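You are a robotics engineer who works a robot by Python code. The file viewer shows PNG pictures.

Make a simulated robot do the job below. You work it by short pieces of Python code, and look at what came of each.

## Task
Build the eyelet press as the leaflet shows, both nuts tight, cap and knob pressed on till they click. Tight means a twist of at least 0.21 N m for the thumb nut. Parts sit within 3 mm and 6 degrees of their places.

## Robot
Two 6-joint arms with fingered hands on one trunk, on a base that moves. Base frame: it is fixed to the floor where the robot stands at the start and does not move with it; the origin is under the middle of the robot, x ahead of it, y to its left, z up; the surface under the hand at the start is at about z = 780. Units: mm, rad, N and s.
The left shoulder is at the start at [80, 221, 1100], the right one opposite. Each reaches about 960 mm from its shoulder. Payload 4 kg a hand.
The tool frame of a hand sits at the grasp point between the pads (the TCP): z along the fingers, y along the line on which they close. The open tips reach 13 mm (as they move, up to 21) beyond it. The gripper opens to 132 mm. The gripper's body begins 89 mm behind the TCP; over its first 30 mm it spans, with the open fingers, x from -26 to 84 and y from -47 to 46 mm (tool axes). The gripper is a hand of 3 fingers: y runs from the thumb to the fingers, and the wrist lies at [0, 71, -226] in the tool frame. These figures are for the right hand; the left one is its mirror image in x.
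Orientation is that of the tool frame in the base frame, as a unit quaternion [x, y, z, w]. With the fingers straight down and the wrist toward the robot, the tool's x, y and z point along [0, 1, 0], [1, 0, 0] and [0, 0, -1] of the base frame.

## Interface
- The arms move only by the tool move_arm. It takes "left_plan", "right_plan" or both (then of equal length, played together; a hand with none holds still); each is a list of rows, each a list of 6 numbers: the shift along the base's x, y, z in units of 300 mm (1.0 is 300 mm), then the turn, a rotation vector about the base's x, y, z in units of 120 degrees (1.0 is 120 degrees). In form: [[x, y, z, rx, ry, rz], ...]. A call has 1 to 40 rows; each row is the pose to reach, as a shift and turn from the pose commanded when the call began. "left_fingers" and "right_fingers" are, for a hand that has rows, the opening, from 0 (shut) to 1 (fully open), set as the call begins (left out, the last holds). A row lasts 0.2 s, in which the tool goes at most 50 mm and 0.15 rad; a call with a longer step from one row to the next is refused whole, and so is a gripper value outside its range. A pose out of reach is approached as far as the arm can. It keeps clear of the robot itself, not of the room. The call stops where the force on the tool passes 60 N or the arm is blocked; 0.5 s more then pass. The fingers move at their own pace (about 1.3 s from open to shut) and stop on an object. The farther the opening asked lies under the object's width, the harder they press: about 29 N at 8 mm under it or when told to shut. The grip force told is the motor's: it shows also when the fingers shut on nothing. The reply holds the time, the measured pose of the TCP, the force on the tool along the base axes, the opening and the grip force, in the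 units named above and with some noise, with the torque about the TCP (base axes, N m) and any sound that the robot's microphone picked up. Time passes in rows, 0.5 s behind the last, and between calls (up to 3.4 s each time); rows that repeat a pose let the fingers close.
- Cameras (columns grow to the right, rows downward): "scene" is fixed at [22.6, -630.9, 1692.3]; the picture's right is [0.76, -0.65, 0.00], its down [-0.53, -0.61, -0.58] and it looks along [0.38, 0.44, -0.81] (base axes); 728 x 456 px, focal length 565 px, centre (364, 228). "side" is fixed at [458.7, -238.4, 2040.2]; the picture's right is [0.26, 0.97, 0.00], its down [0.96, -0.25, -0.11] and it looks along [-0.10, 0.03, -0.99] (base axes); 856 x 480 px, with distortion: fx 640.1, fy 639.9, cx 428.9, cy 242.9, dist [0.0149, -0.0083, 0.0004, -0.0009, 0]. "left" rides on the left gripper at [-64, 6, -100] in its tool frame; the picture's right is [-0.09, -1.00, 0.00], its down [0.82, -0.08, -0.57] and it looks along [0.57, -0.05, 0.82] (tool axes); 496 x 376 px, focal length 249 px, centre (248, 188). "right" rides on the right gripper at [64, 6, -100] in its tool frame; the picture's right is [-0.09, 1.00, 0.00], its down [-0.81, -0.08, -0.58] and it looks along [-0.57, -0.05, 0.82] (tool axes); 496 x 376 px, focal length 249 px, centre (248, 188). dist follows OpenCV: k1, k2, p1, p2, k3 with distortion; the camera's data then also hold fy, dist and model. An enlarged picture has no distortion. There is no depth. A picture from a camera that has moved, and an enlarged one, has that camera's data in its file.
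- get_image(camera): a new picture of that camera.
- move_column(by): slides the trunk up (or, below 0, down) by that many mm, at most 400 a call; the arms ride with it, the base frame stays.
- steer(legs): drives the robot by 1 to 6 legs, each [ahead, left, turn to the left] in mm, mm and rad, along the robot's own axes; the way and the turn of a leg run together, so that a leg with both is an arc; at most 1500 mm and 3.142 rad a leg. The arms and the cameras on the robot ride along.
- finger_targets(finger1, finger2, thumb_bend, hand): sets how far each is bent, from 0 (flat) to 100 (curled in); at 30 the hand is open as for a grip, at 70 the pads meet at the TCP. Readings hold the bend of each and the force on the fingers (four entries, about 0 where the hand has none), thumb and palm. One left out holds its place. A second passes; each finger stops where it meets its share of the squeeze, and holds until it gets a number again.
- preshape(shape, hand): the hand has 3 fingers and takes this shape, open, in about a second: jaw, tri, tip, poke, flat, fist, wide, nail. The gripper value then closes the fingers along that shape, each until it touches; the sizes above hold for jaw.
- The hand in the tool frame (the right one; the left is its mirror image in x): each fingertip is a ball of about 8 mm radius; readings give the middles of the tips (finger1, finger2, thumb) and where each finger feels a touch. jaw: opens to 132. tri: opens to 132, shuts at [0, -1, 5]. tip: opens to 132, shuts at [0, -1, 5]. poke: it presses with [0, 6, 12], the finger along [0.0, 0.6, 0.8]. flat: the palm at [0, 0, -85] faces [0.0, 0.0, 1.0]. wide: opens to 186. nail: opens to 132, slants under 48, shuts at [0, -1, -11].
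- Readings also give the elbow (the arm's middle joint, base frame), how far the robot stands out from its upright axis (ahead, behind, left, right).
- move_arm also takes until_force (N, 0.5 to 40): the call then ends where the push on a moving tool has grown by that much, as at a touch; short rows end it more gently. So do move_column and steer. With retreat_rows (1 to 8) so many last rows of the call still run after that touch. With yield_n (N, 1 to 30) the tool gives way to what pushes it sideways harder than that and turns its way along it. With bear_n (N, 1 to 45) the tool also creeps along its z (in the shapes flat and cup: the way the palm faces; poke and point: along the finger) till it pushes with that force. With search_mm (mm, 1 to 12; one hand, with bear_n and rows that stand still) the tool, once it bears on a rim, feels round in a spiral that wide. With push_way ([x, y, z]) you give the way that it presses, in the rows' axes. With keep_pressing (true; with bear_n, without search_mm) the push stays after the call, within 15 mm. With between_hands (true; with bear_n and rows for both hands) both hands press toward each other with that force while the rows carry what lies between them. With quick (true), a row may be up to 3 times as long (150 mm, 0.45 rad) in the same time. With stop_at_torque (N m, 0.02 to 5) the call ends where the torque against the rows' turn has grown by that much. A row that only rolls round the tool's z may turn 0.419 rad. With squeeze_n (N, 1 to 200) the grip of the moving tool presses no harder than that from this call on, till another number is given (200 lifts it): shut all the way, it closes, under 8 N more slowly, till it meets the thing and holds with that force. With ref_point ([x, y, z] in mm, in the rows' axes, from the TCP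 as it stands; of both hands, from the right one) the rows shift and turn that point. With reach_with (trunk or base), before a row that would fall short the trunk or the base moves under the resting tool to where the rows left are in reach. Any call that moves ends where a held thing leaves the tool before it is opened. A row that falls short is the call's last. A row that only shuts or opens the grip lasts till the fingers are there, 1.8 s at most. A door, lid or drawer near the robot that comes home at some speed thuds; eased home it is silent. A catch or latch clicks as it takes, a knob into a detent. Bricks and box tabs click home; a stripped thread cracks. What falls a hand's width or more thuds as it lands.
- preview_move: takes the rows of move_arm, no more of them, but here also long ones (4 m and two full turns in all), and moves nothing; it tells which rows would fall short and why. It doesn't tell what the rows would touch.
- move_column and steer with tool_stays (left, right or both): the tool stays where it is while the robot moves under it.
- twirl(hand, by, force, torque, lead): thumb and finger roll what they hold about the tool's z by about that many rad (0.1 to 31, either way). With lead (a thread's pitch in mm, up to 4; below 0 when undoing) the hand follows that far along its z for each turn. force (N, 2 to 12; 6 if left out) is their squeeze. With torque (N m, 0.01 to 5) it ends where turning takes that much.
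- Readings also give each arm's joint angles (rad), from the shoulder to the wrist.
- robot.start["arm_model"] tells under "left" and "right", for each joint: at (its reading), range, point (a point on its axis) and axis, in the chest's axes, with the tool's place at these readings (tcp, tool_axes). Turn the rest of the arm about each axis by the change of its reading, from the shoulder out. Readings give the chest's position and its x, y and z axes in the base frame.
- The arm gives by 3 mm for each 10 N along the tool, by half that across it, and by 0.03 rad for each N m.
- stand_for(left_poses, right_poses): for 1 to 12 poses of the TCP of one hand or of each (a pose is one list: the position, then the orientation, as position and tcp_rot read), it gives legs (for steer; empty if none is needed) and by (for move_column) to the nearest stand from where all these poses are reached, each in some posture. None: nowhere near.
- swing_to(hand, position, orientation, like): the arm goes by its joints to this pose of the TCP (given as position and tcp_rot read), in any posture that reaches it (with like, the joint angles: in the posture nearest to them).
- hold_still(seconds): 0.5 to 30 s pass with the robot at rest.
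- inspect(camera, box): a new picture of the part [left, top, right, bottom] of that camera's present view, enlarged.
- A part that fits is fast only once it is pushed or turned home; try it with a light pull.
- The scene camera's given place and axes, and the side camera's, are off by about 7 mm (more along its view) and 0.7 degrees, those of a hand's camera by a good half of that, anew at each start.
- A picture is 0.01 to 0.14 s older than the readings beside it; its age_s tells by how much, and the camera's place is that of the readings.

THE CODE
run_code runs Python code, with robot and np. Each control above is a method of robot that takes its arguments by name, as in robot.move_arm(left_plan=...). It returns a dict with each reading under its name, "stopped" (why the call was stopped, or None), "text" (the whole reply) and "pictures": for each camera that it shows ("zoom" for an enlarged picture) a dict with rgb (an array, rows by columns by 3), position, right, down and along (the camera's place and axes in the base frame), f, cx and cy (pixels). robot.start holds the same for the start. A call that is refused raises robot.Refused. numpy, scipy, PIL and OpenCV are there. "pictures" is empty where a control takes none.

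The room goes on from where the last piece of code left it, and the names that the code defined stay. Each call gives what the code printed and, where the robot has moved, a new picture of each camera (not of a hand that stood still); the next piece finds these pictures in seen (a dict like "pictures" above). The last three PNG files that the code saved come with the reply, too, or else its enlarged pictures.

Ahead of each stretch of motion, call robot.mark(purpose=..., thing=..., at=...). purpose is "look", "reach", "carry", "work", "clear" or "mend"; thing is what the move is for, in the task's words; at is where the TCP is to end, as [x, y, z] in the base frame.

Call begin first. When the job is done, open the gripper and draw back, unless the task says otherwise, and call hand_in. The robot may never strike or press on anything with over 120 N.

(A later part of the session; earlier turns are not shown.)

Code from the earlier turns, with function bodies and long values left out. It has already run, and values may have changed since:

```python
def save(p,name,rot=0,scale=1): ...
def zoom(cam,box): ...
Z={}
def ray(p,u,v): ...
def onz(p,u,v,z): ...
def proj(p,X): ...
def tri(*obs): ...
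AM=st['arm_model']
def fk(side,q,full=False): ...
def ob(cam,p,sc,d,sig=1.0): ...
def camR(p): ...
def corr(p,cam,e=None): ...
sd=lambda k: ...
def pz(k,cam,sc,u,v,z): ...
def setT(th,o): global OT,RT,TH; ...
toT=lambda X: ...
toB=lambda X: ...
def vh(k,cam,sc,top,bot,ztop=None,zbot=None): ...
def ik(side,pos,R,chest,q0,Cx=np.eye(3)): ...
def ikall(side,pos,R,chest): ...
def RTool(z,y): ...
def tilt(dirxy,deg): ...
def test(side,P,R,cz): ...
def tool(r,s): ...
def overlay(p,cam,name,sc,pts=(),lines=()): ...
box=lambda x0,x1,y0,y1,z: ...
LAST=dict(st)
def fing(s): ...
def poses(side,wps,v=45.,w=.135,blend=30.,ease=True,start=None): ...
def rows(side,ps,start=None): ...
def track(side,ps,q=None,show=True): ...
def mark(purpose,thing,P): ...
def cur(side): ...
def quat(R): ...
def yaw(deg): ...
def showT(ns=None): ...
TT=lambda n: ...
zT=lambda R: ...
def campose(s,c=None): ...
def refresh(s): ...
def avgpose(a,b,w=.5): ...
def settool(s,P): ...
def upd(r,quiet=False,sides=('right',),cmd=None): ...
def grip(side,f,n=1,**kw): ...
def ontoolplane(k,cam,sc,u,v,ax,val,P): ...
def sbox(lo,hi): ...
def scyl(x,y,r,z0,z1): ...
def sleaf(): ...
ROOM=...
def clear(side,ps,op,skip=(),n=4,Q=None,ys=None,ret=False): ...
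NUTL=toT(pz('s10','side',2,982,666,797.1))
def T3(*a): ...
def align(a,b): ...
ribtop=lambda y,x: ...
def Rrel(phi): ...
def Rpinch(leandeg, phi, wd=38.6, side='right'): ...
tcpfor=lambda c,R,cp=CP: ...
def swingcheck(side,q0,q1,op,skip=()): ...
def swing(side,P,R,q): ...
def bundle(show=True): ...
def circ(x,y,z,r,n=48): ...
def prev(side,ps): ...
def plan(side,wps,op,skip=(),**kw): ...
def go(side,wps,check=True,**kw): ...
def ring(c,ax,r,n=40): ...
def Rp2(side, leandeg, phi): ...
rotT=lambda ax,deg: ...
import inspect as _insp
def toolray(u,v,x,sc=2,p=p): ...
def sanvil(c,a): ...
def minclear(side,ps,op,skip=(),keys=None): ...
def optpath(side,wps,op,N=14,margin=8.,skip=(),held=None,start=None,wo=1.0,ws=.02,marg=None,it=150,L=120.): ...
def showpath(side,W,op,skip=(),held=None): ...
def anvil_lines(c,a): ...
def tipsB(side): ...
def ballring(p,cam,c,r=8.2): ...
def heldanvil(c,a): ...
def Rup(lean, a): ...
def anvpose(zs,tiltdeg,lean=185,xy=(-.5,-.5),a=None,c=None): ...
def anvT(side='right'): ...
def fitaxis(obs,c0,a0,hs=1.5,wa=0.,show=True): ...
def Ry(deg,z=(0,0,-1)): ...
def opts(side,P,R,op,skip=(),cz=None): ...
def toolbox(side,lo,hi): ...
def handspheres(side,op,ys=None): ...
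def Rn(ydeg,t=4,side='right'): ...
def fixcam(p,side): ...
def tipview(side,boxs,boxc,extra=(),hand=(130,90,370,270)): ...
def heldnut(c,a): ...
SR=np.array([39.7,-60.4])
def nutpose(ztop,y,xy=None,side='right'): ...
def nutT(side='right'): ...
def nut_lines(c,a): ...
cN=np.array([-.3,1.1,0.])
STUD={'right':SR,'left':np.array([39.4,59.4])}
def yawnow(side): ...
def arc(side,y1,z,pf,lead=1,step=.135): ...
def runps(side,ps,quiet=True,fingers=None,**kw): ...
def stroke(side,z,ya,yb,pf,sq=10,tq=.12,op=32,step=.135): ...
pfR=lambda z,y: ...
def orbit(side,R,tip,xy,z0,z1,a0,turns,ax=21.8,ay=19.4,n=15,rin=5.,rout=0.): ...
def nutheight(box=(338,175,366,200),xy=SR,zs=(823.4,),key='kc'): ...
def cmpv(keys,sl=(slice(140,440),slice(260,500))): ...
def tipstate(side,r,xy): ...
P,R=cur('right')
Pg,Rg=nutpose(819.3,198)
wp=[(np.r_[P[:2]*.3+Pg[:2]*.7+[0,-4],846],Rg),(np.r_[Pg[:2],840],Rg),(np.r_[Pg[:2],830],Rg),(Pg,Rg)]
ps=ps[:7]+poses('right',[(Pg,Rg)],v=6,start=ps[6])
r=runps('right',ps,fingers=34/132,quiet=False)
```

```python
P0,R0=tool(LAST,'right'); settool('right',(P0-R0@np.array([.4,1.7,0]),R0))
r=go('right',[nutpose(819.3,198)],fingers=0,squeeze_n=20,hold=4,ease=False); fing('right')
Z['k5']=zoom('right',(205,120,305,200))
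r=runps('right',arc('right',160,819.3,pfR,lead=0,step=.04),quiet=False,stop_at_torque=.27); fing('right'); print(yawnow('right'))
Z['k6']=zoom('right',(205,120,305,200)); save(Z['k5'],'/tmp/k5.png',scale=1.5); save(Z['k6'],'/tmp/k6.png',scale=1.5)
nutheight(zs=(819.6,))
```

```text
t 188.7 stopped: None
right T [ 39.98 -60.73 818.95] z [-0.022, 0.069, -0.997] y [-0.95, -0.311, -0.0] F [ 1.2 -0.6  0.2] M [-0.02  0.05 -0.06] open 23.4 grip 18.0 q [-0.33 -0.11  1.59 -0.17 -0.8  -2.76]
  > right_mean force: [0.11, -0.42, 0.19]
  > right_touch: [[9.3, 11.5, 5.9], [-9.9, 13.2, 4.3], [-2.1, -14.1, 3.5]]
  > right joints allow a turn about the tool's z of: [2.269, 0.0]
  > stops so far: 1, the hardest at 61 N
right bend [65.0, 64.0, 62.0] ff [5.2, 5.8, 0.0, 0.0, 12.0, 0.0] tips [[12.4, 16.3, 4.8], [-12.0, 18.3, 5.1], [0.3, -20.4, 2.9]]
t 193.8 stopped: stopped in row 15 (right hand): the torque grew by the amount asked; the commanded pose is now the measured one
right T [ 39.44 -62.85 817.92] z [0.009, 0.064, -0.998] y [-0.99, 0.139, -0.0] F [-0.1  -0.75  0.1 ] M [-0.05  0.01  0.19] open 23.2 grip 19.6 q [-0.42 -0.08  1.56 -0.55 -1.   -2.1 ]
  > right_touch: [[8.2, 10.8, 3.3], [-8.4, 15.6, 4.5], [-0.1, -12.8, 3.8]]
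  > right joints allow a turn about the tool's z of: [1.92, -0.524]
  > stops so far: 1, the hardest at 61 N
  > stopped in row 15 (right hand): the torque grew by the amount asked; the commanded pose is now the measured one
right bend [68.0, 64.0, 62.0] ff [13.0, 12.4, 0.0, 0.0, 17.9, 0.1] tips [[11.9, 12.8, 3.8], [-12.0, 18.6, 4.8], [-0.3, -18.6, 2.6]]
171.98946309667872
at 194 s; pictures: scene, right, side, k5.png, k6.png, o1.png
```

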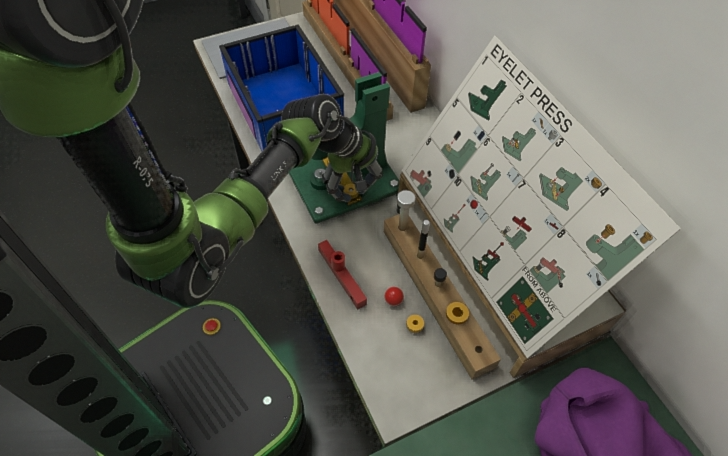

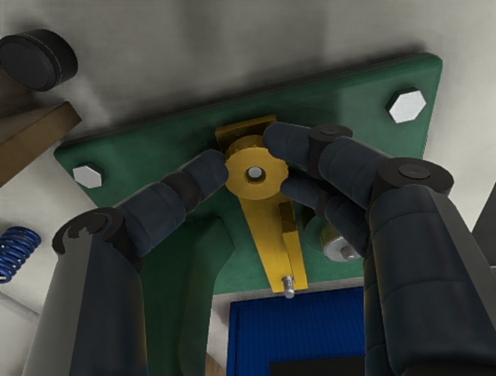

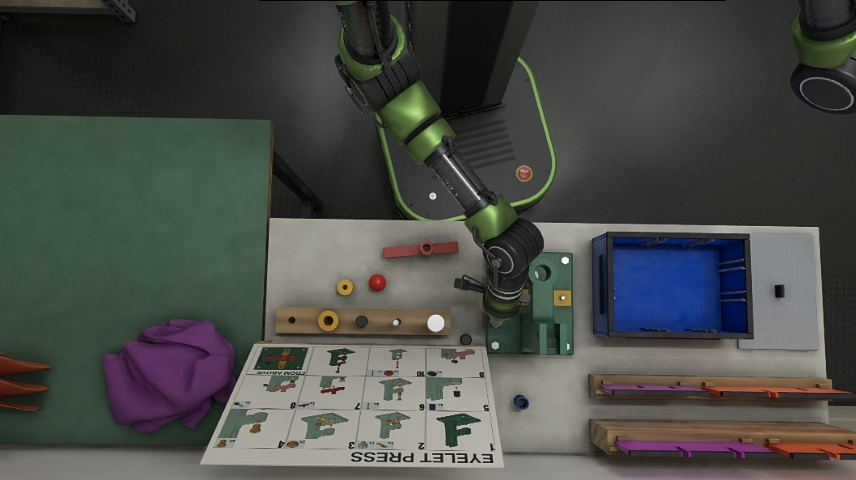

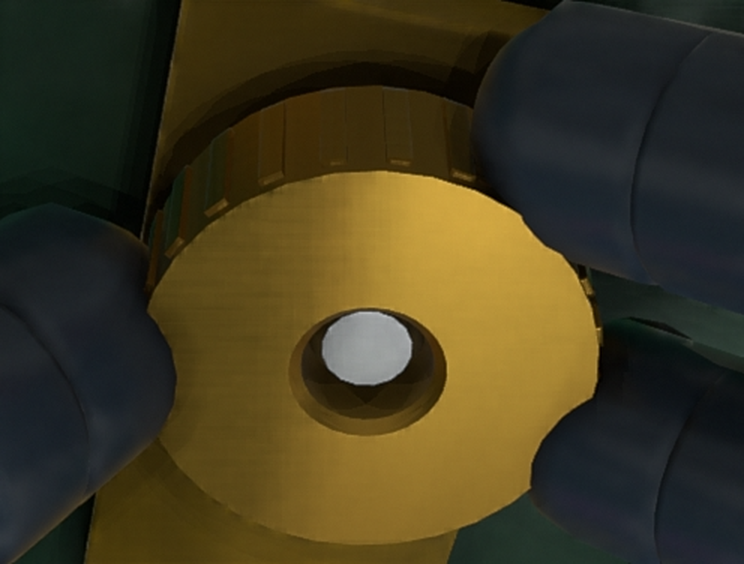

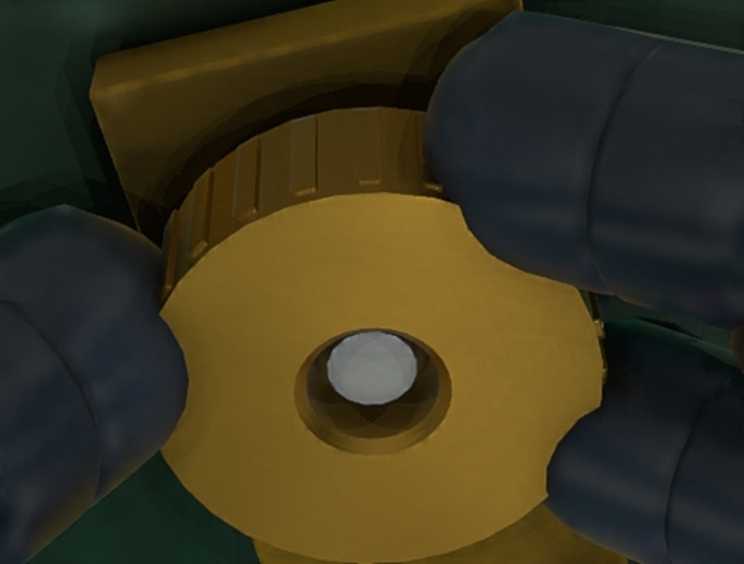

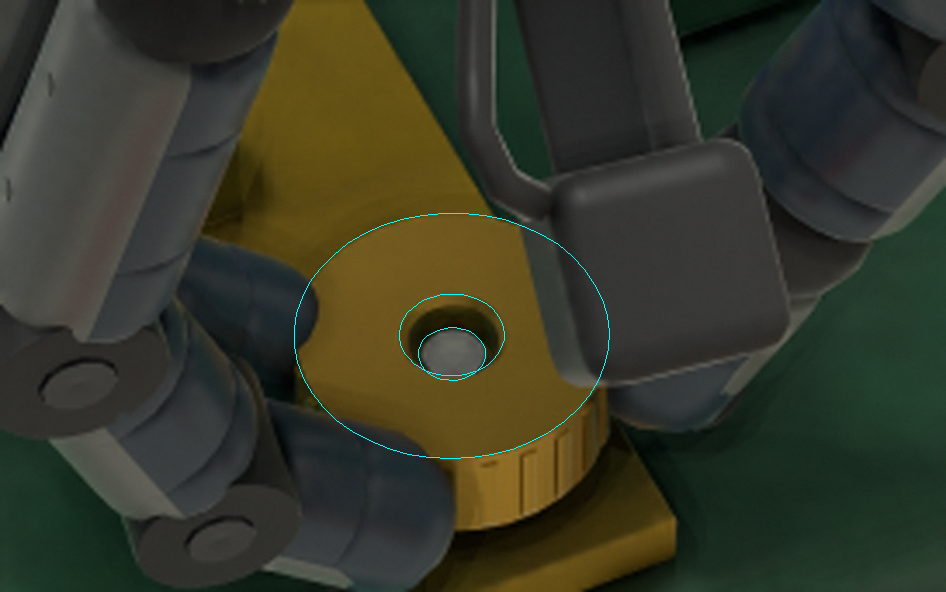

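```python
Z['kA']=Z['kc']
def arcfrom(side,deg,step,c=None):
    # turn the hand as it stands about the vertical through the stud (negative = clockwise)
    P,R=cur(side); c=np.r_[STUD[side] if c is None else c,0]; n=int(np.ceil(abs(np.radians(deg))/step)); out=[]
    for i in range(1,n+1): Y=yaw(deg*i/n); out.append((toB(Y@(P-c)+c),Y@R))
    return out
r=runps('right',[tool(LAST,'right')]*2+arcfrom('right',-16,.025),quiet=False,fingers=0,squeeze_n=27,stop_at_torque=.17); fing('right'); print(yawnow('right'))
ms=[r['right_moment'][2]]
r=upd(robot.hold_still(seconds=.5),True); ms.append(r['right_moment'][2]); print(ms)
Z['k7']=zoom('right',(205,120,305,200)); save(Z['k7'],'/tmp/k7.png',scale=1.5)
nutheight(zs=(819.6,)); cmpv(('kA','kc'))
```

```text
t 196.2 stopped: stopped in row 7 (right hand): the torque grew by the amount asked; the commanded pose is now the measured one
right T [ 39.54 -63.02 817.37] z [0.013, 0.065, -0.998] y [-0.973, 0.229, 0.002] F [ 0.07  0.12 -0.5 ] M [-0.01  0.02  0.28] open 22.3 grip 27.0 q [-0.44 -0.07  1.55 -0.59 -1.06 -2.  ]
  > right_touch: [[8.4, 10.1, 4.3], [-8.3, 15.0, 3.7], [0.7, -12.6, 2.8]]
  > right joints allow a turn about the tool's z of: [1.745, -0.698]
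  > stops so far: 1, the hardest at 61 N
  > stopped in row 7 (right hand): the torque grew by the amount asked; the commanded pose is now the measured one
right bend [68.0, 64.0, 63.0] ff [18.6, 15.6, 0.0, 0.1, 24.8, 0.1] tips [[11.9, 12.8, 3.8], [-12.0, 18.6, 4.8], [-0.3, -18.6, 2.6]]
166.77499732498634
[0.28, 0.29]
at 197 s; pictures: scene, right, side, k7.png, o1.png, cmp.png
```

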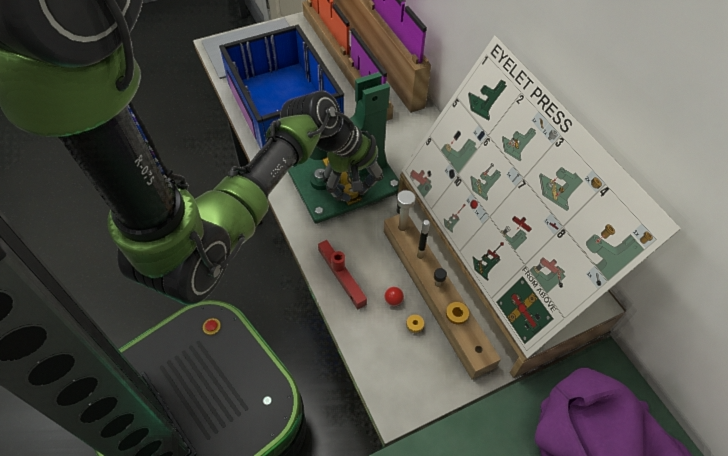

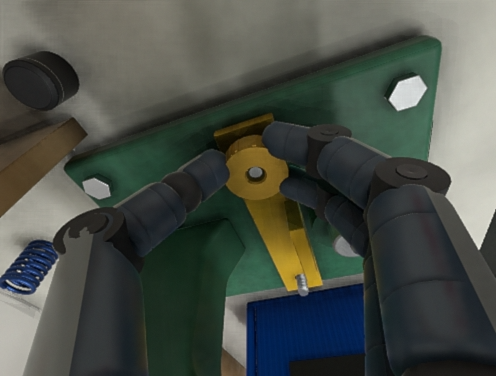

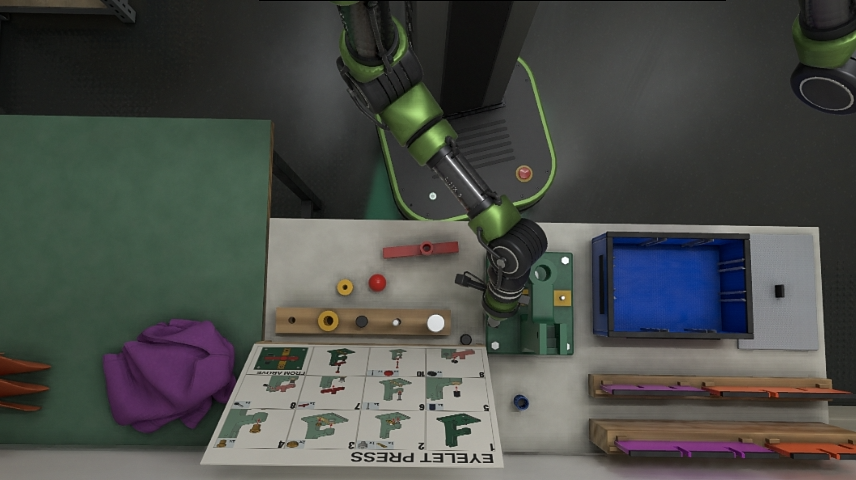

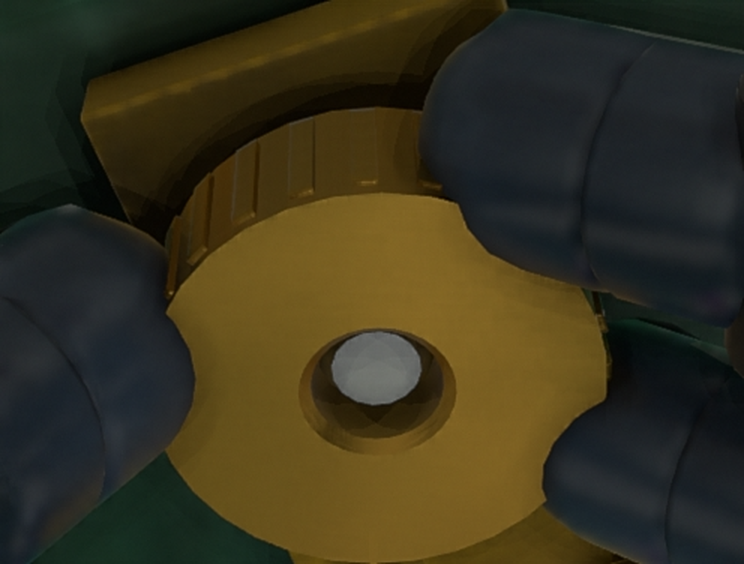

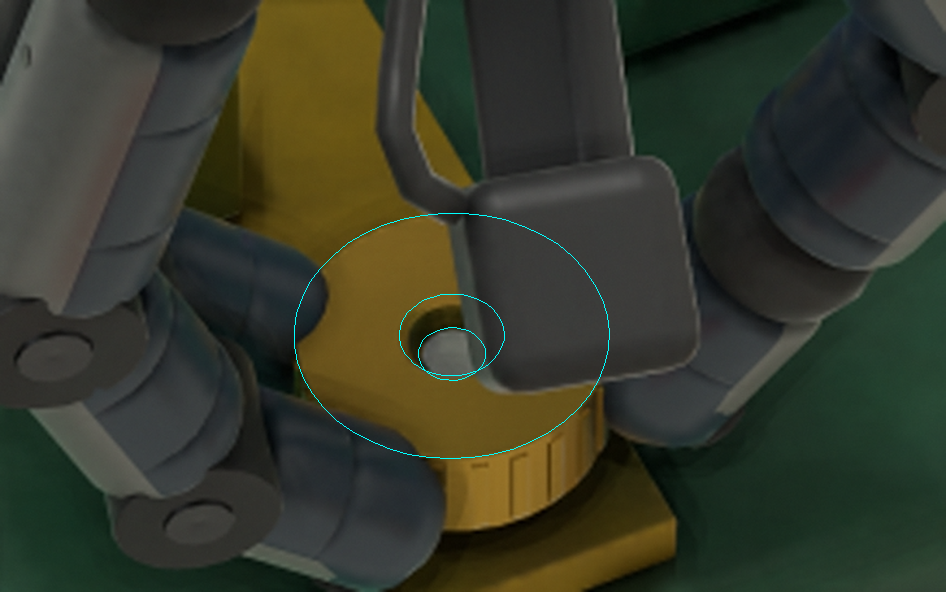

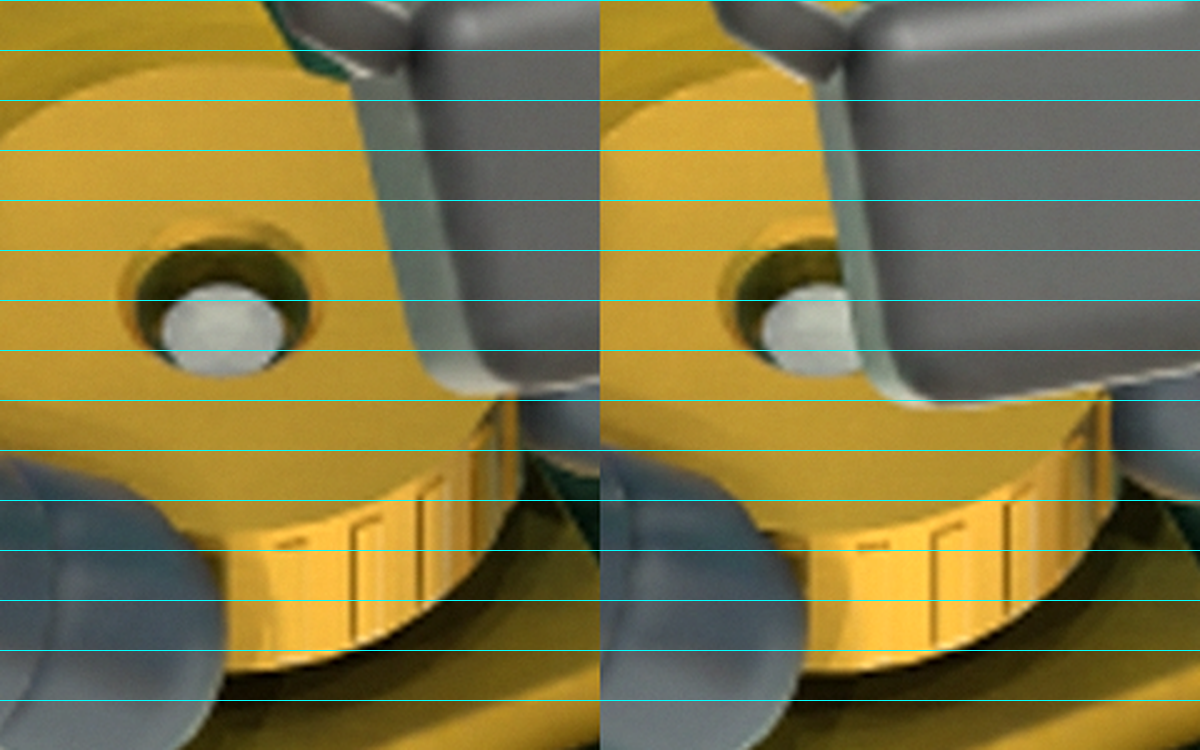

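```python
SL=STUD['left']; ch=np.array(LAST['chest position'])
def Rl(ydeg,t,ld=90): return rotT(np.cross([0,0,1.],[np.cos(np.radians(ld)),np.sin(np.radians(ld)),0]),t)@Ry(ydeg)
def opts2(side,P,R,op,skip=(),cz=None,fam=lambda q:q[5]<0,n=3):
    c=ch.copy() if cz is None else np.r_[ch[:2],cz]
    qs=[q for q in ikall(side,toB(P),R,c) if fam(q)]
    if not qs: return 'no ik',[(k,v[0],v[1]) for k,v in clear(side,[(toB(P),R)],op,skip,ret=True)[:n]]
    old=LAST['chest position']; LAST['chest position']=c
    o=clear(side,[(toB(P),R)],op,skip,Q=[qs[0]],ret=True)[:n]; LAST['chest position']=old
    return qs[0][[0,1,3,4,5,6]].round(2).tolist(),[(k,v[0],v[1]) for k,v in o]
for t,ld in((5,90),(7,110)):
  for y in range(-20,131,15):
    R=Rl(y,t,ld); print(t,ld,y,*opts2('right',tcpfor(np.r_[SL,820],R,cN),R,32,('fence','plate','studL')))
```

```text
5 90 -20 [-0.44, 0.51, 0.78, 0.54, -1.7, 1.04] [('fork', -6.6, 'wrist'), ('arm', 4.6, 'blk'), ('col', 5.6, 'f2')]
5 90 -5 [-0.46, 0.58, 0.64, 0.44, -1.77, 0.81] [('arm', 2.8, 'blk'), ('box', 6.4, 'cam'), ('fork', 6.8, 'wrist')]
5 90 10 [-0.48, 0.67, 0.47, 0.31, -1.8, 0.57] [('arm', 2.7, 'blk'), ('box', 6.3, 'cam'), ('head', 16.4, 'palm')]
5 90 25 no ik [('arm', 4.9, 'blk'), ('box', 6.7, 'cam'), ('head', 11.8, 'palm')]
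5 90 40 no ik [('head', 5.7, 'th'), ('box', 7.5, 'cam'), ('rib', 8.1, 'thtip')]
5 90 55 no ik [('rib', -0.0, 'thtip'), ('head', 1.9, 'th'), ('arm', 3.9, 'th')]
5 90 70 no ik [('rib', -4.3, 'thtip'), ('arm', -0.5, 'th'), ('box', 2.8, 'f1')]
5 90 85 [-0.63, 0.69, 0.42, -0.41, -1.78, -0.52] [('rib', -3.6, 'thtip'), ('arm', -2.5, 'th'), ('box', 3.4, 'f1')]
5 90 100 [-0.66, 0.6, 0.59, -0.54, -1.77, -0.77] [('arm', -2.2, 'th'), ('box', 2.9, 'f2'), ('rib', 3.7, 'thtip')]
5 90 115 [-0.68, 0.52, 0.74, -0.65, -1.7, -1.01] [('arm', 0.5, 'th'), ('box', 3.6, 'f2'), ('col', 6.3, 'th')]
5 90 130 [-0.69, 0.44, 0.86, -0.72, -1.59, -1.24] [('head', -10.0, 'cam'), ('col', -1.6, 'th'), ('arm', 5.5, 'th')]
7 110 -20 [-0.46, 0.49, 0.81, 0.5, -1.69, 1.07] [('fork', -0.3, 'wrist'), ('box', 5.9, 'cam'), ('col', 7.0, 'f2')]
7 110 -5 [-0.48, 0.56, 0.68, 0.41, -1.77, 0.84] [('box', 4.5, 'cam'), ('arm', 5.9, 'blk'), ('head', 11.0, 'blk')]
7 110 10 [-0.5, 0.64, 0.53, 0.29, -1.8, 0.61] [('box', 3.7, 'cam'), ('arm', 5.8, 'blk'), ('head', 18.2, 'palm')]
7 110 25 [-0.53, 0.74, 0.34, 0.15, -1.78, 0.38] [('box', 3.4, 'cam'), ('arm', 8.0, 'blk'), ('head', 13.4, 'palm')]
7 110 40 no ik [('box', 3.8, 'cam'), ('head', 7.1, 'th'), ('rib', 8.3, 'thtip')]
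7 110 55 no ik [('rib', 0.3, 'thtip'), ('head', 2.5, 'th'), ('box', 4.3, 'f1')]
7 110 70 no ik [('rib', -3.9, 'thtip'), ('arm', 1.2, 'th'), ('box', 1.8, 'f1')]
7 110 85 [-0.65, 0.7, 0.39, -0.44, -1.78, -0.48] [('rib', -3.1, 'thtip'), ('arm', -1.0, 'th'), ('box', 2.4, 'f1')]
7 110 100 [-0.68, 0.61, 0.57, -0.57, -1.77, -0.73] [('arm', -0.8, 'th'), ('box', 1.9, 'f2'), ('rib', 3.6, 'thtip')]
7 110 115 [-0.7, 0.52, 0.71, -0.68, -1.7, -0.97] [('arm', 2.0, 'th'), ('box', 2.6, 'f2'), ('col', 8.2, 'th')]
7 110 130 [-0.71, 0.45, 0.84, -0.76, -1.6, -1.2] [('head', -5.2, 'cam'), ('col', 0.6, 'th'), ('box', 6.4, 'f2')]
at 197 s; pictures: none, as the robot has not moved
```

```python
def Rl2(y,t,off,k): return Rl(y,t,off+k*(y-20))
Hs,rs,nms=handspheres('right',31); rs=rs-np.array([2. if n=='blk' else 0 for n in nms])
kk=['arm','head','rib','box','col','fork','foot','anvil','boss']
def clr(P,R):
    X=toT(Hs@R.T+toB(P)); return min((float((ROOM[k](X)-rs).min()),k) for k in kk)
out=[]
ys=np.arange(-50,76,2)
for k in(1,.5,0):
  for t in(4,5,6,7):
    for off in(90,105,120,135,150):
        ok=np.array([min(clr(tcpfor(np.r_[SL,z],Rl2(y,t,off,k),cN),Rl2(y,t,off,k))[0] for z in(819.5,823))>2.5 for y in ys]); i=j=int(np.where(ys==20)[0][0])
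        if not ok[i]: continue
        while i>0 and ok[i-1]: i-=1
        while j<len(ys)-1 and ok[j+1]: j+=1
        out.append((int(ys[j]-ys[i]),k,t,off,int(ys[i]),int(ys[j])))
out.sort(reverse=True); print(out[:12]); print([o for o in out if o[1]==1][:6])
for cz in(1489,1440,1400,1360):
    for y in(-20,20,48):
        R=Rl2(y,6,125,1); print(cz,y,*opts2('right',tcpfor(np.r_[SL,820],R,cN),R,32,('fence','plate','studL'),cz=cz))
    for y in(60,75,90,105,120): print('   pick',y,*opts2('right',(26.9,-359.6,797.5),Rl2(y,6,125,1),40,('table','nutL'),cz=cz))
```

```text
[(66, 0, 7, 90, -16, 50), (64, 0.5, 7, 105, -16, 48), (64, 0, 7, 105, -16, 48), (62, 0.5, 7, 90, -14, 48), (62, 0, 7, 120, -14, 48), (60, 1, 7, 105, -14, 46), (60, 0.5, 7, 120, -16, 44), (58, 1, 7, 120, -16, 42), (58, 1, 7, 90, -10, 48), (58, 0.5, 6, 105, -12, 46), (58, 0, 6, 105, -12, 46), (58, 0, 6, 90, -12, 46)]
[(60, 1, 7, 105, -14, 46), (58, 1, 7, 120, -16, 42), (58, 1, 7, 90, -10, 48), (54, 1, 6, 105, -10, 44), (54, 1, 6, 90, -8, 46), (52, 1, 7, 135, -16, 36)]
1489 -20 [-0.44, 0.53, 0.73, 0.53, -1.69, 1.04] [('fork', -3.5, 'wrist'), ('box', 5.3, 'cam'), ('col', 6.4, 'f2')]
1489 20 [-0.52, 0.63, 0.55, 0.2, -1.83, 0.46] [('arm', 3.7, 'blk'), ('box', 5.3, 'cam'), ('head', 11.3, 'palm')]
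1489 48 [-0.58, 0.6, 0.6, -0.08, -1.88, 0.05] [('head', -0.6, 'palm'), ('arm', 2.7, 'palm'), ('rib', 3.2, 'thtip')]
   pick 60 [0.28, -0.08, 1.5, -0.63, -1.69, -1.01] [('rack', 0.1, 'f2'), ('knob', 5.5, 'f1'), ('pin', 11.0, 'f2')]
   pick 75 [0.28, -0.13, 1.55, -0.67, -1.53, -1.21] [('knob', 0.5, 'f1'), ('rack', 8.8, 'f2'), ('pin', 21.4, 'f2')]
   pick 90 [0.29, -0.17, 1.59, -0.69, -1.36, -1.42] [('knob', 1.5, 'f1'), ('rack', 18.5, 'f2tip'), ('pin', 32.2, 'f2')]
   pick 105 [0.32, -0.21, 1.63, -0.66, -1.18, -1.66] [('knob', 3.4, 'f2'), ('rack', 19.0, 'th'), ('bush', 27.6, 'th')]
   pick 120 [0.36, -0.25, 1.65, -0.58, -1.0, -1.93] [('knob', 2.8, 'f2'), ('rack', 8.6, 'th'), ('bush', 16.6, 'th')]
1440 -20 [-0.44, 0.46, 0.99, 0.55, -1.86, 1.14] [('fork', -3.5, 'wrist'), ('box', 5.3, 'cam'), ('col', 6.4, 'f2')]
1440 20 no ik [('arm', 3.7, 'blk'), ('box', 5.3, 'cam'), ('head', 11.3, 'palm')]
1440 48 no ik [('head', -0.6, 'palm'), ('arm', 2.7, 'palm'), ('rib', 3.2, 'thtip')]
   pick 60 [0.28, -0.1, 1.67, -0.64, -1.81, -1.1] [('rack', 0.1, 'f2'), ('knob', 5.5, 'f1'), ('pin', 11.0, 'f2')]
   pick 75 [0.28, -0.15, 1.71, -0.67, -1.65, -1.3] [('knob', 0.5, 'f1'), ('rack', 8.8, 'f2'), ('pin', 21.4, 'f2')]
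   pick 90 [0.29, -0.2, 1.76, -0.67, -1.47, -1.52] [('knob', 1.5, 'f1'), ('rack', 18.5, 'f2tip'), ('pin', 32.2, 'f2')]
   pick 105 [0.32, -0.24, 1.79, -0.63, -1.29, -1.75] [('knob', 3.4, 'f2'), ('rack', 19.0, 'th'), ('bush', 27.6, 'th')]
   pick 120 [0.36, -0.27, 1.82, -0.54, -1.12, -2.02] [('knob', 2.8, 'f2'), ('rack', 8.6, 'th'), ('bush', 16.6, 'th')]
1400 -20 [-0.44, 0.44, 1.15, 0.58, -1.97, 1.22] [('fork', -6.9, 'fore'), ('box', 5.3, 'cam'), ('col', 6.4, 'f2')]
1400 20 no ik [('arm', 3.7, 'blk'), ('box', 5.3, 'cam'), ('head', 11.3, 'palm')]
1400 48 no ik [('head', -0.6, 'palm'), ('arm', 2.7, 'palm'), ('rib', 3.2, 'thtip')]
   pick 60 [0.28, -0.11, 1.79, -0.66, -1.9, -1.17] [('rack', 0.1, 'f2'), ('knob', 5.5, 'f1'), ('pin', 11.0, 'f2')]
   pick 75 [0.27, -0.16, 1.84, -0.68, -1.74, -1.38] [('knob', 0.5, 'f1'), ('rack', 8.8, 'f2'), ('pin', 21.4, 'f2')]
   pick 90 [0.29, -0.2, 1.88, -0.67, -1.56, -1.59] [('knob', 1.5, 'f1'), ('rack', 18.5, 'f2tip'), ('pin', 32.2, 'f2')]
   pick 105 [0.32, -0.25, 1.92, -0.62, -1.39, -1.82] [('knob', 3.4, 'f2'), ('rack', 19.0, 'th'), ('bush', 27.6, 'th')]
   pick 120 [0.36, -0.28, 1.94, -0.52, -1.22, -2.08] [('knob', 2.8, 'f2'), ('rack', 8.6, 'th'), ('bush', 16.6, 'th')]
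1360 -20 no ik [('fork', -3.5, 'wrist'), ('box', 5.3, 'cam'), ('col', 6.4, 'f2')]
1360 20 no ik [('arm', 3.7, 'blk'), ('box', 5.3, 'cam'), ('head', 11.3, 'palm')]
1360 48 no ik [('head', -0.6, 'palm'), ('arm', 2.7, 'palm'), ('rib', 3.2, 'thtip')]
   pick 60 [0.28, -0.1, 1.9, -0.69, -1.99, -1.25] [('rack', 0.1, 'f2'), ('knob', 5.5, 'f1'), ('pin', 11.0, 'f2')]
   pick 75 [0.27, -0.15, 1.95, -0.7, -1.83, -1.45] [('knob', 0.5, 'f1'), ('rack', 8.8, 'f2'), ('pin', 21.4, 'f2')]
   pick 90 [0.29, -0.2, 1.99, -0.67, -1.66, -1.66] [('knob', 1.5, 'f1'), ('rack', 18.5, 'f2tip'), ('pin', 32.2, 'f2')]
   pick 105 [0.32, -0.24, 2.03, -0.61, -1.48, -1.88] [('knob', 3.4, 'f2'), ('rack', 19.0, 'th'), ('bush', 27.6, 'th')]
   pick 120 [0.36, -0.28, 2.06, -0.5, -1.32, -2.14] [('knob', 2.8, 'f2'), ('rack', 8.6, 'th'), ('bush', 16.6, 'th')]
at 197 s; pictures: none, as the robot has not moved
```

```python
print(np.array(AM['right']['range']).round(2).tolist())
rg=np.array(AM['right']['range'])
for t,off,k in((7,105,1),(7,115,1),(7,105,.5)):
  for cz in(1489,1475,1460,1445):
    q=np.array([-.44,.53,0,.73,.53,-1.69,1.04]); Q=[];E=[]
    for y in range(-14,47,10):
        R=Rl2(y,t,off,k); q,e=ik('right',toB(tcpfor(np.r_[SL,822],R,cN)),R,np.r_[ch[:2],cz],q); Q.append(q); E.append(e)
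    Q=np.array(Q); print(t,off,k,cz,'err',round(max(E),3),'q4',Q[:,3].round(2),'q6 min',Q[:,5].min().round(2))
```

```text
[[-1.87, 1.87], [-1.15, 2.16], [0.0, 0.0], [0.03, 2.57], [-2.86, 2.86], [-2.01, 2.01], [-3.0, 3.0]]
7 105 1 1489 err 0.0 q4 [0.6  0.52 0.44 0.38 0.36 0.4  0.46] q6 min -1.86
7 105 1 1475 err 0.0 q4 [0.71 0.65 0.6  0.56 0.55 0.57 0.61] q6 min -1.95
7 105 1 1460 err 0.026 q4 [0.8  0.75 0.71 0.69 0.68 0.67 0.66] q6 min -2.01
7 105 1 1445 err 0.105 q4 [0.88 0.84 0.8  0.7  0.57 0.5  0.48] q6 min -2.01
7 115 1 1489 err 0.0 q4 [0.64 0.58 0.52 0.49 0.48 0.5  0.55] q6 min -1.88
7 115 1 1475 err 0.0 q4 [0.74 0.69 0.65 0.63 0.62 0.64 0.67] q6 min -1.96
7 115 1 1460 err 0.035 q4 [0.83 0.79 0.75 0.73 0.73 0.71 0.71] q6 min -2.01
7 115 1 1445 err 0.122 q4 [0.91 0.87 0.84 0.76 0.61 0.53 0.51] q6 min -2.01
7 105 0.5 1489 err 0.002 q4 [0.67 0.59 0.5  0.41 0.3  0.21 0.21] q6 min -1.79
7 105 0.5 1475 err 0.0 q4 [0.77 0.7  0.63 0.58 0.53 0.51 0.52] q6 min -1.93
7 105 0.5 1460 err 0.012 q4 [0.85 0.8  0.74 0.7  0.66 0.64 0.62] q6 min -2.01
7 105 0.5 1445 err 0.084 q4 [0.93 0.88 0.83 0.71 0.56 0.48 0.46] q6 min -2.01
at 197 s; pictures: none, as the robot has not moved
```

```python
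Rn2=Rn(106,7); Pn=tcpfor([NUTL[0],NUTL[1],792.6],Rn2,np.array([0,1.3,4.6])); print(Pn)
for y in(98,102,106,110,114): print(y,*opts2('right',tcpfor([NUTL[0],NUTL[1],792.6],Rn(y,7),np.array([0,1.3,4.6])),Rn(y,7),37,('table','nutL')))
P,R=cur('right')
wp=[(P+[0,0,8],R),(P+[-2,-6,28],R),((5,-125,866),Rn(160,5)),((-10,-220,878),Rn(135,6)),((15,-345,852),Rn2),(Pn+[0,0,28],Rn2),(Pn+[0,0,11],Rn2)]
ps=plan('right',wp,37,v=34,w=.11,blend=8,skip=())
```

```text
[  26.67 -360.97  797.17]
98 [0.29, -0.21, 1.62, -0.71, -1.25, -1.51] [('knob', 5.4, 'f1'), ('rack', 22.7, 'f2tip'), ('bush', 33.6, 'th')]
102 [0.3, -0.22, 1.63, -0.7, -1.2, -1.57] [('knob', 4.8, 'f2'), ('rack', 22.0, 'th'), ('bush', 30.8, 'th')]
106 [0.31, -0.23, 1.64, -0.69, -1.15, -1.64] [('knob', 3.9, 'f2'), ('rack', 19.2, 'th'), ('bush', 27.9, 'th')]
110 [0.32, -0.24, 1.64, -0.68, -1.09, -1.71] [('knob', 3.3, 'f2'), ('rack', 16.5, 'th'), ('bush', 24.9, 'th')]
114 [0.34, -0.25, 1.65, -0.65, -1.04, -1.78] [('knob', 3.2, 'f2'), ('rack', 13.8, 'th'), ('bush', 22.0, 'th')]
15 rows, max err 0.0 qmin [-0.43 -0.36  1.59 -0.68 -1.3  -2.05] qmax [ 0.31 -0.07  1.97 -0.56 -1.09 -1.66] qend [ 0.31 -0.24  1.68 -0.68 -1.17 -1.66] max dq 0.11
clear: [('nutL', (5.6, 'f1tip', 14)), ('nutRon', (6.0, 'thtip', 0)), ('table', (9.3, 'nail', 14)), ('arm', (10.9, 'blk', 0)), ('knob', (11.2, 'f2', 14)), ('head', (11.6, 'f2', 0))]
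preview: every row is in reach
at 197 s; pictures: scene, side
```

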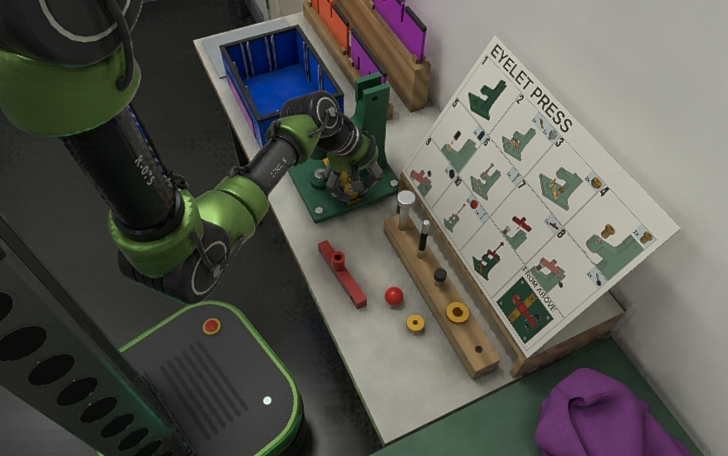

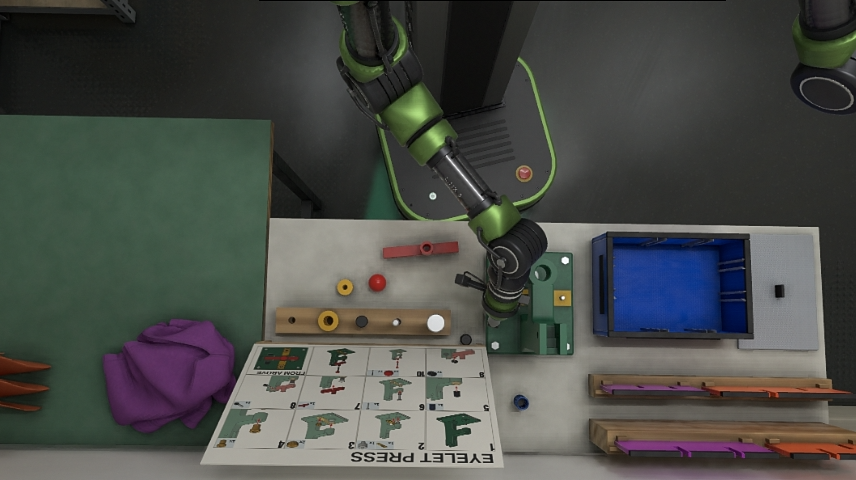

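```python
Rn2=Rn(96,7); Pn=tcpfor([NUTL[0],NUTL[1],792.6],Rn2,np.array([0,1.3,4.6]))
wp=[(P+[0,0,8],R),(P+[-2,-6,28],R),((5,-125,866),Rn(158,5)),((-10,-220,878),Rn(130,6)),((15,-347,852),Rn2),(Pn+[0,0,30],Rn2),(Pn+[0,0,12],Rn2)]
ps=[tool(LAST,'right')]*3+poses('right',wp,v=32,w=.11,blend=8); print(prev('right',ps))
mark('reach','thumb nut',Pn)
r=runps('right',ps,quiet=False,fingers=37/132); fing('right')
tipview('right',None,(385,285,440,345),[circ(*NUTL,15)],hand=(170,90,340,230))
```

```text
every row is in reach
t 202.7 stopped: None
right T [  28.36 -361.08  809.77] z [0.126, 0.01, -0.992] y [-0.1, 0.995, -0.003] F [-0.24 -0.27 -0.5 ] M [-0.04 -0.02  0.02] open 37.9 grip 0.0 q [ 0.28 -0.21  1.66 -0.71 -1.3  -1.49]
  > right joints allow a turn about the tool's z of: [1.396, -1.047]
  > stops so far: 1, the hardest at 61 N
right bend [59.0, 59.0, 58.0] ff [0.0, 0.1, 0.1, 0.1, 0.1, 0.1] tips [[13.2, 27.0, 5.3], [-12.1, 26.4, 4.8], [-0.2, -27.9, 3.2]]
at 203 s; pictures: scene, right, side, vc.png, vh.png
```

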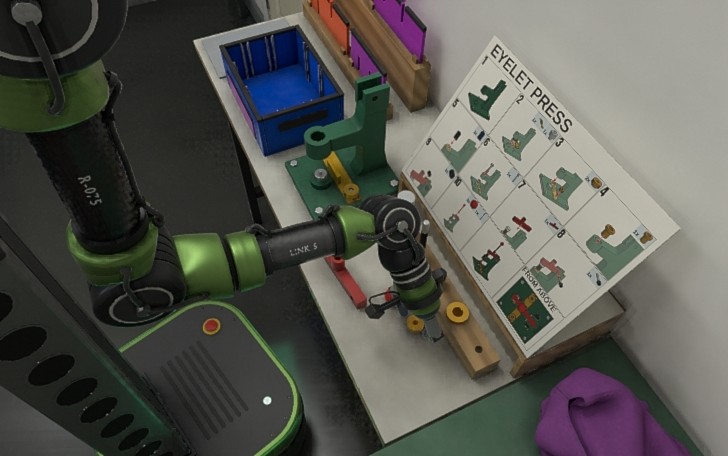

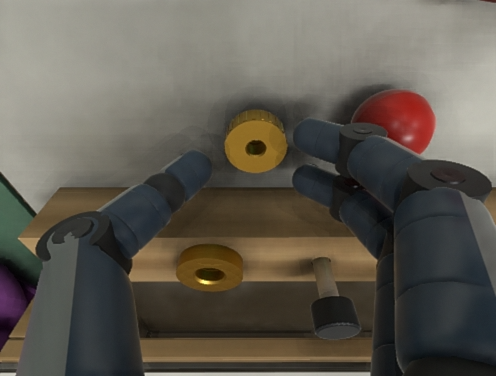

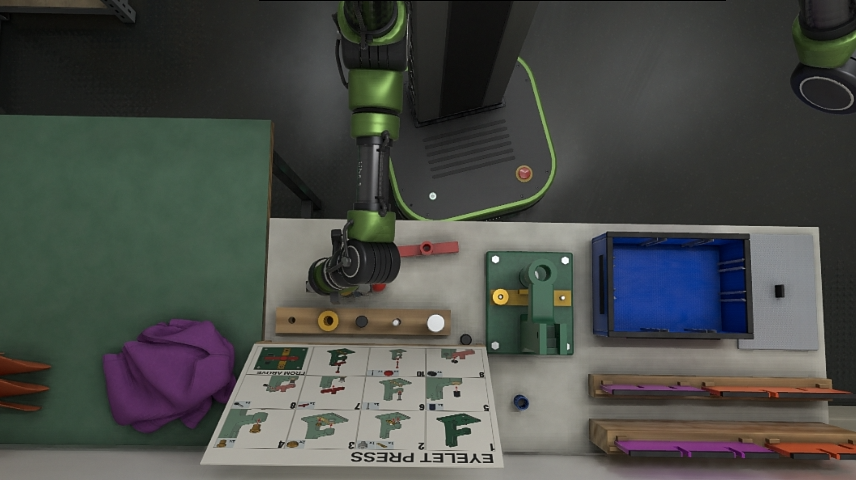

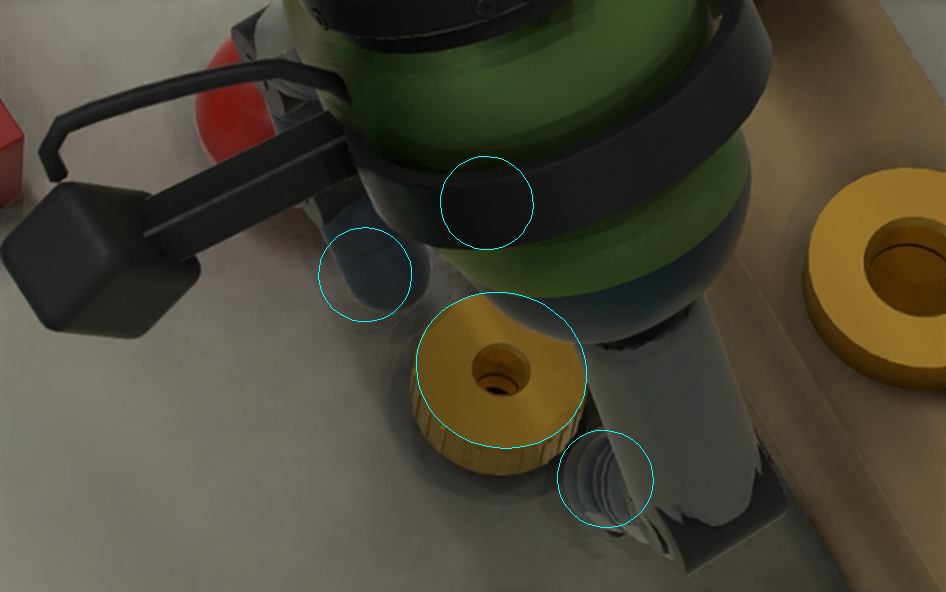

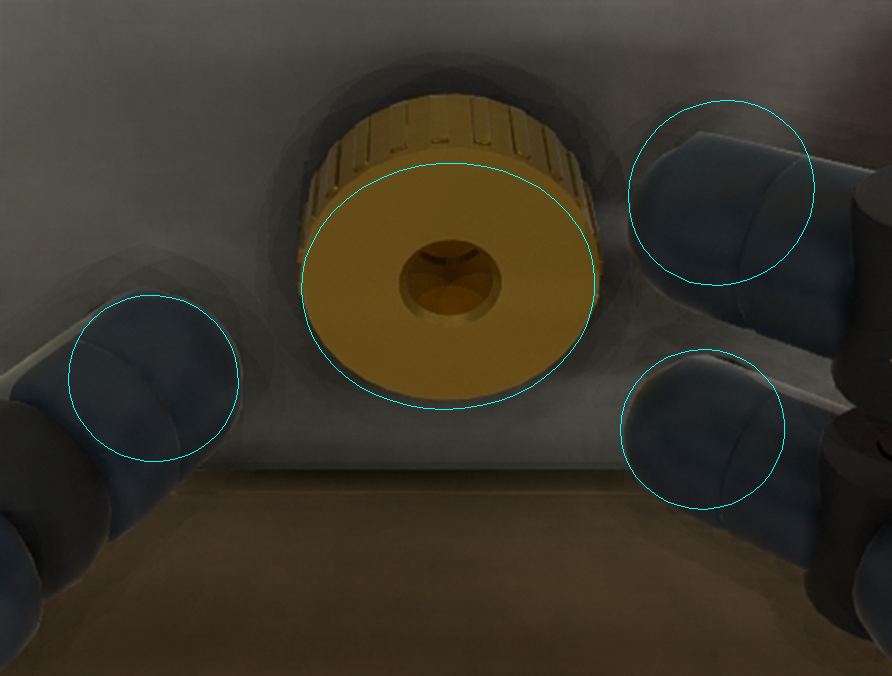

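```python
P,R=cur('right'); settool('right',(toB([29.0,-361.0,809.5]),R))
r=go('right',[(Pn+[0,0,5],Rn2),(Pn,Rn2)],v=3,blend=1,until_force=3)
r=grip('right',0,5,squeeze_n=13); print(r.get('right_touch'))
tipview('right',None,(385,285,440,345),[circ(*NUTL,15)],hand=None)
Z['k8']=zoom('right',(205,120,305,200)); save(Z['k8'],'/tmp/k8.png',scale=1.5)
```

```text
t 204.1 stopped: None
right T [  22.85 -359.85  798.12] z [0.126, 0.01, -0.992] y [-0.1, 0.995, -0.003] F [ 0.67 -0.54  0.1 ] M [-0.    0.01  0.01] open 37.9 grip 0.1 q [ 0.28 -0.22  1.63 -0.72 -1.28 -1.47]
  > right joints allow a turn about the tool's z of: [4.887, -1.047]
  > stops so far: 1, the hardest at 61 N
t 206.3 stopped: None
right T [  23.   -359.68  797.76] z [0.126, 0.01, -0.992] y [-0.101, 0.995, -0.003] F [0.62 0.38 0.  ] M [-0.    0.01  0.02] open 20.2 grip 10.6 q [ 0.28 -0.22  1.63 -0.72 -1.28 -1.47]
  > right_mean force: [-0.19, -0.15, 0.2]
  > right_touch: [[8.1, 11.4, 4.8], [-9.7, 13.7, 5.4], [-1.2, -11.8, 4.4]]
  > right joints allow a turn about the tool's z of: [4.887, -1.047]
  > stops so far: 1, the hardest at 61 N
right bend [65.0, 63.0, 64.0] ff [4.0, 6.2, 0.0, 0.0, 10.3, 0.0] tips [[11.5, 16.2, 5.1], [-12.1, 20.6, 5.0], [-0.4, -17.9, 4.3]]
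[[8.1, 11.4, 4.8], [-9.7, 13.7, 5.4], [-1.2, -11.8, 4.4]]
at 206 s; pictures: scene, right, side, vc.png, k8.png
```

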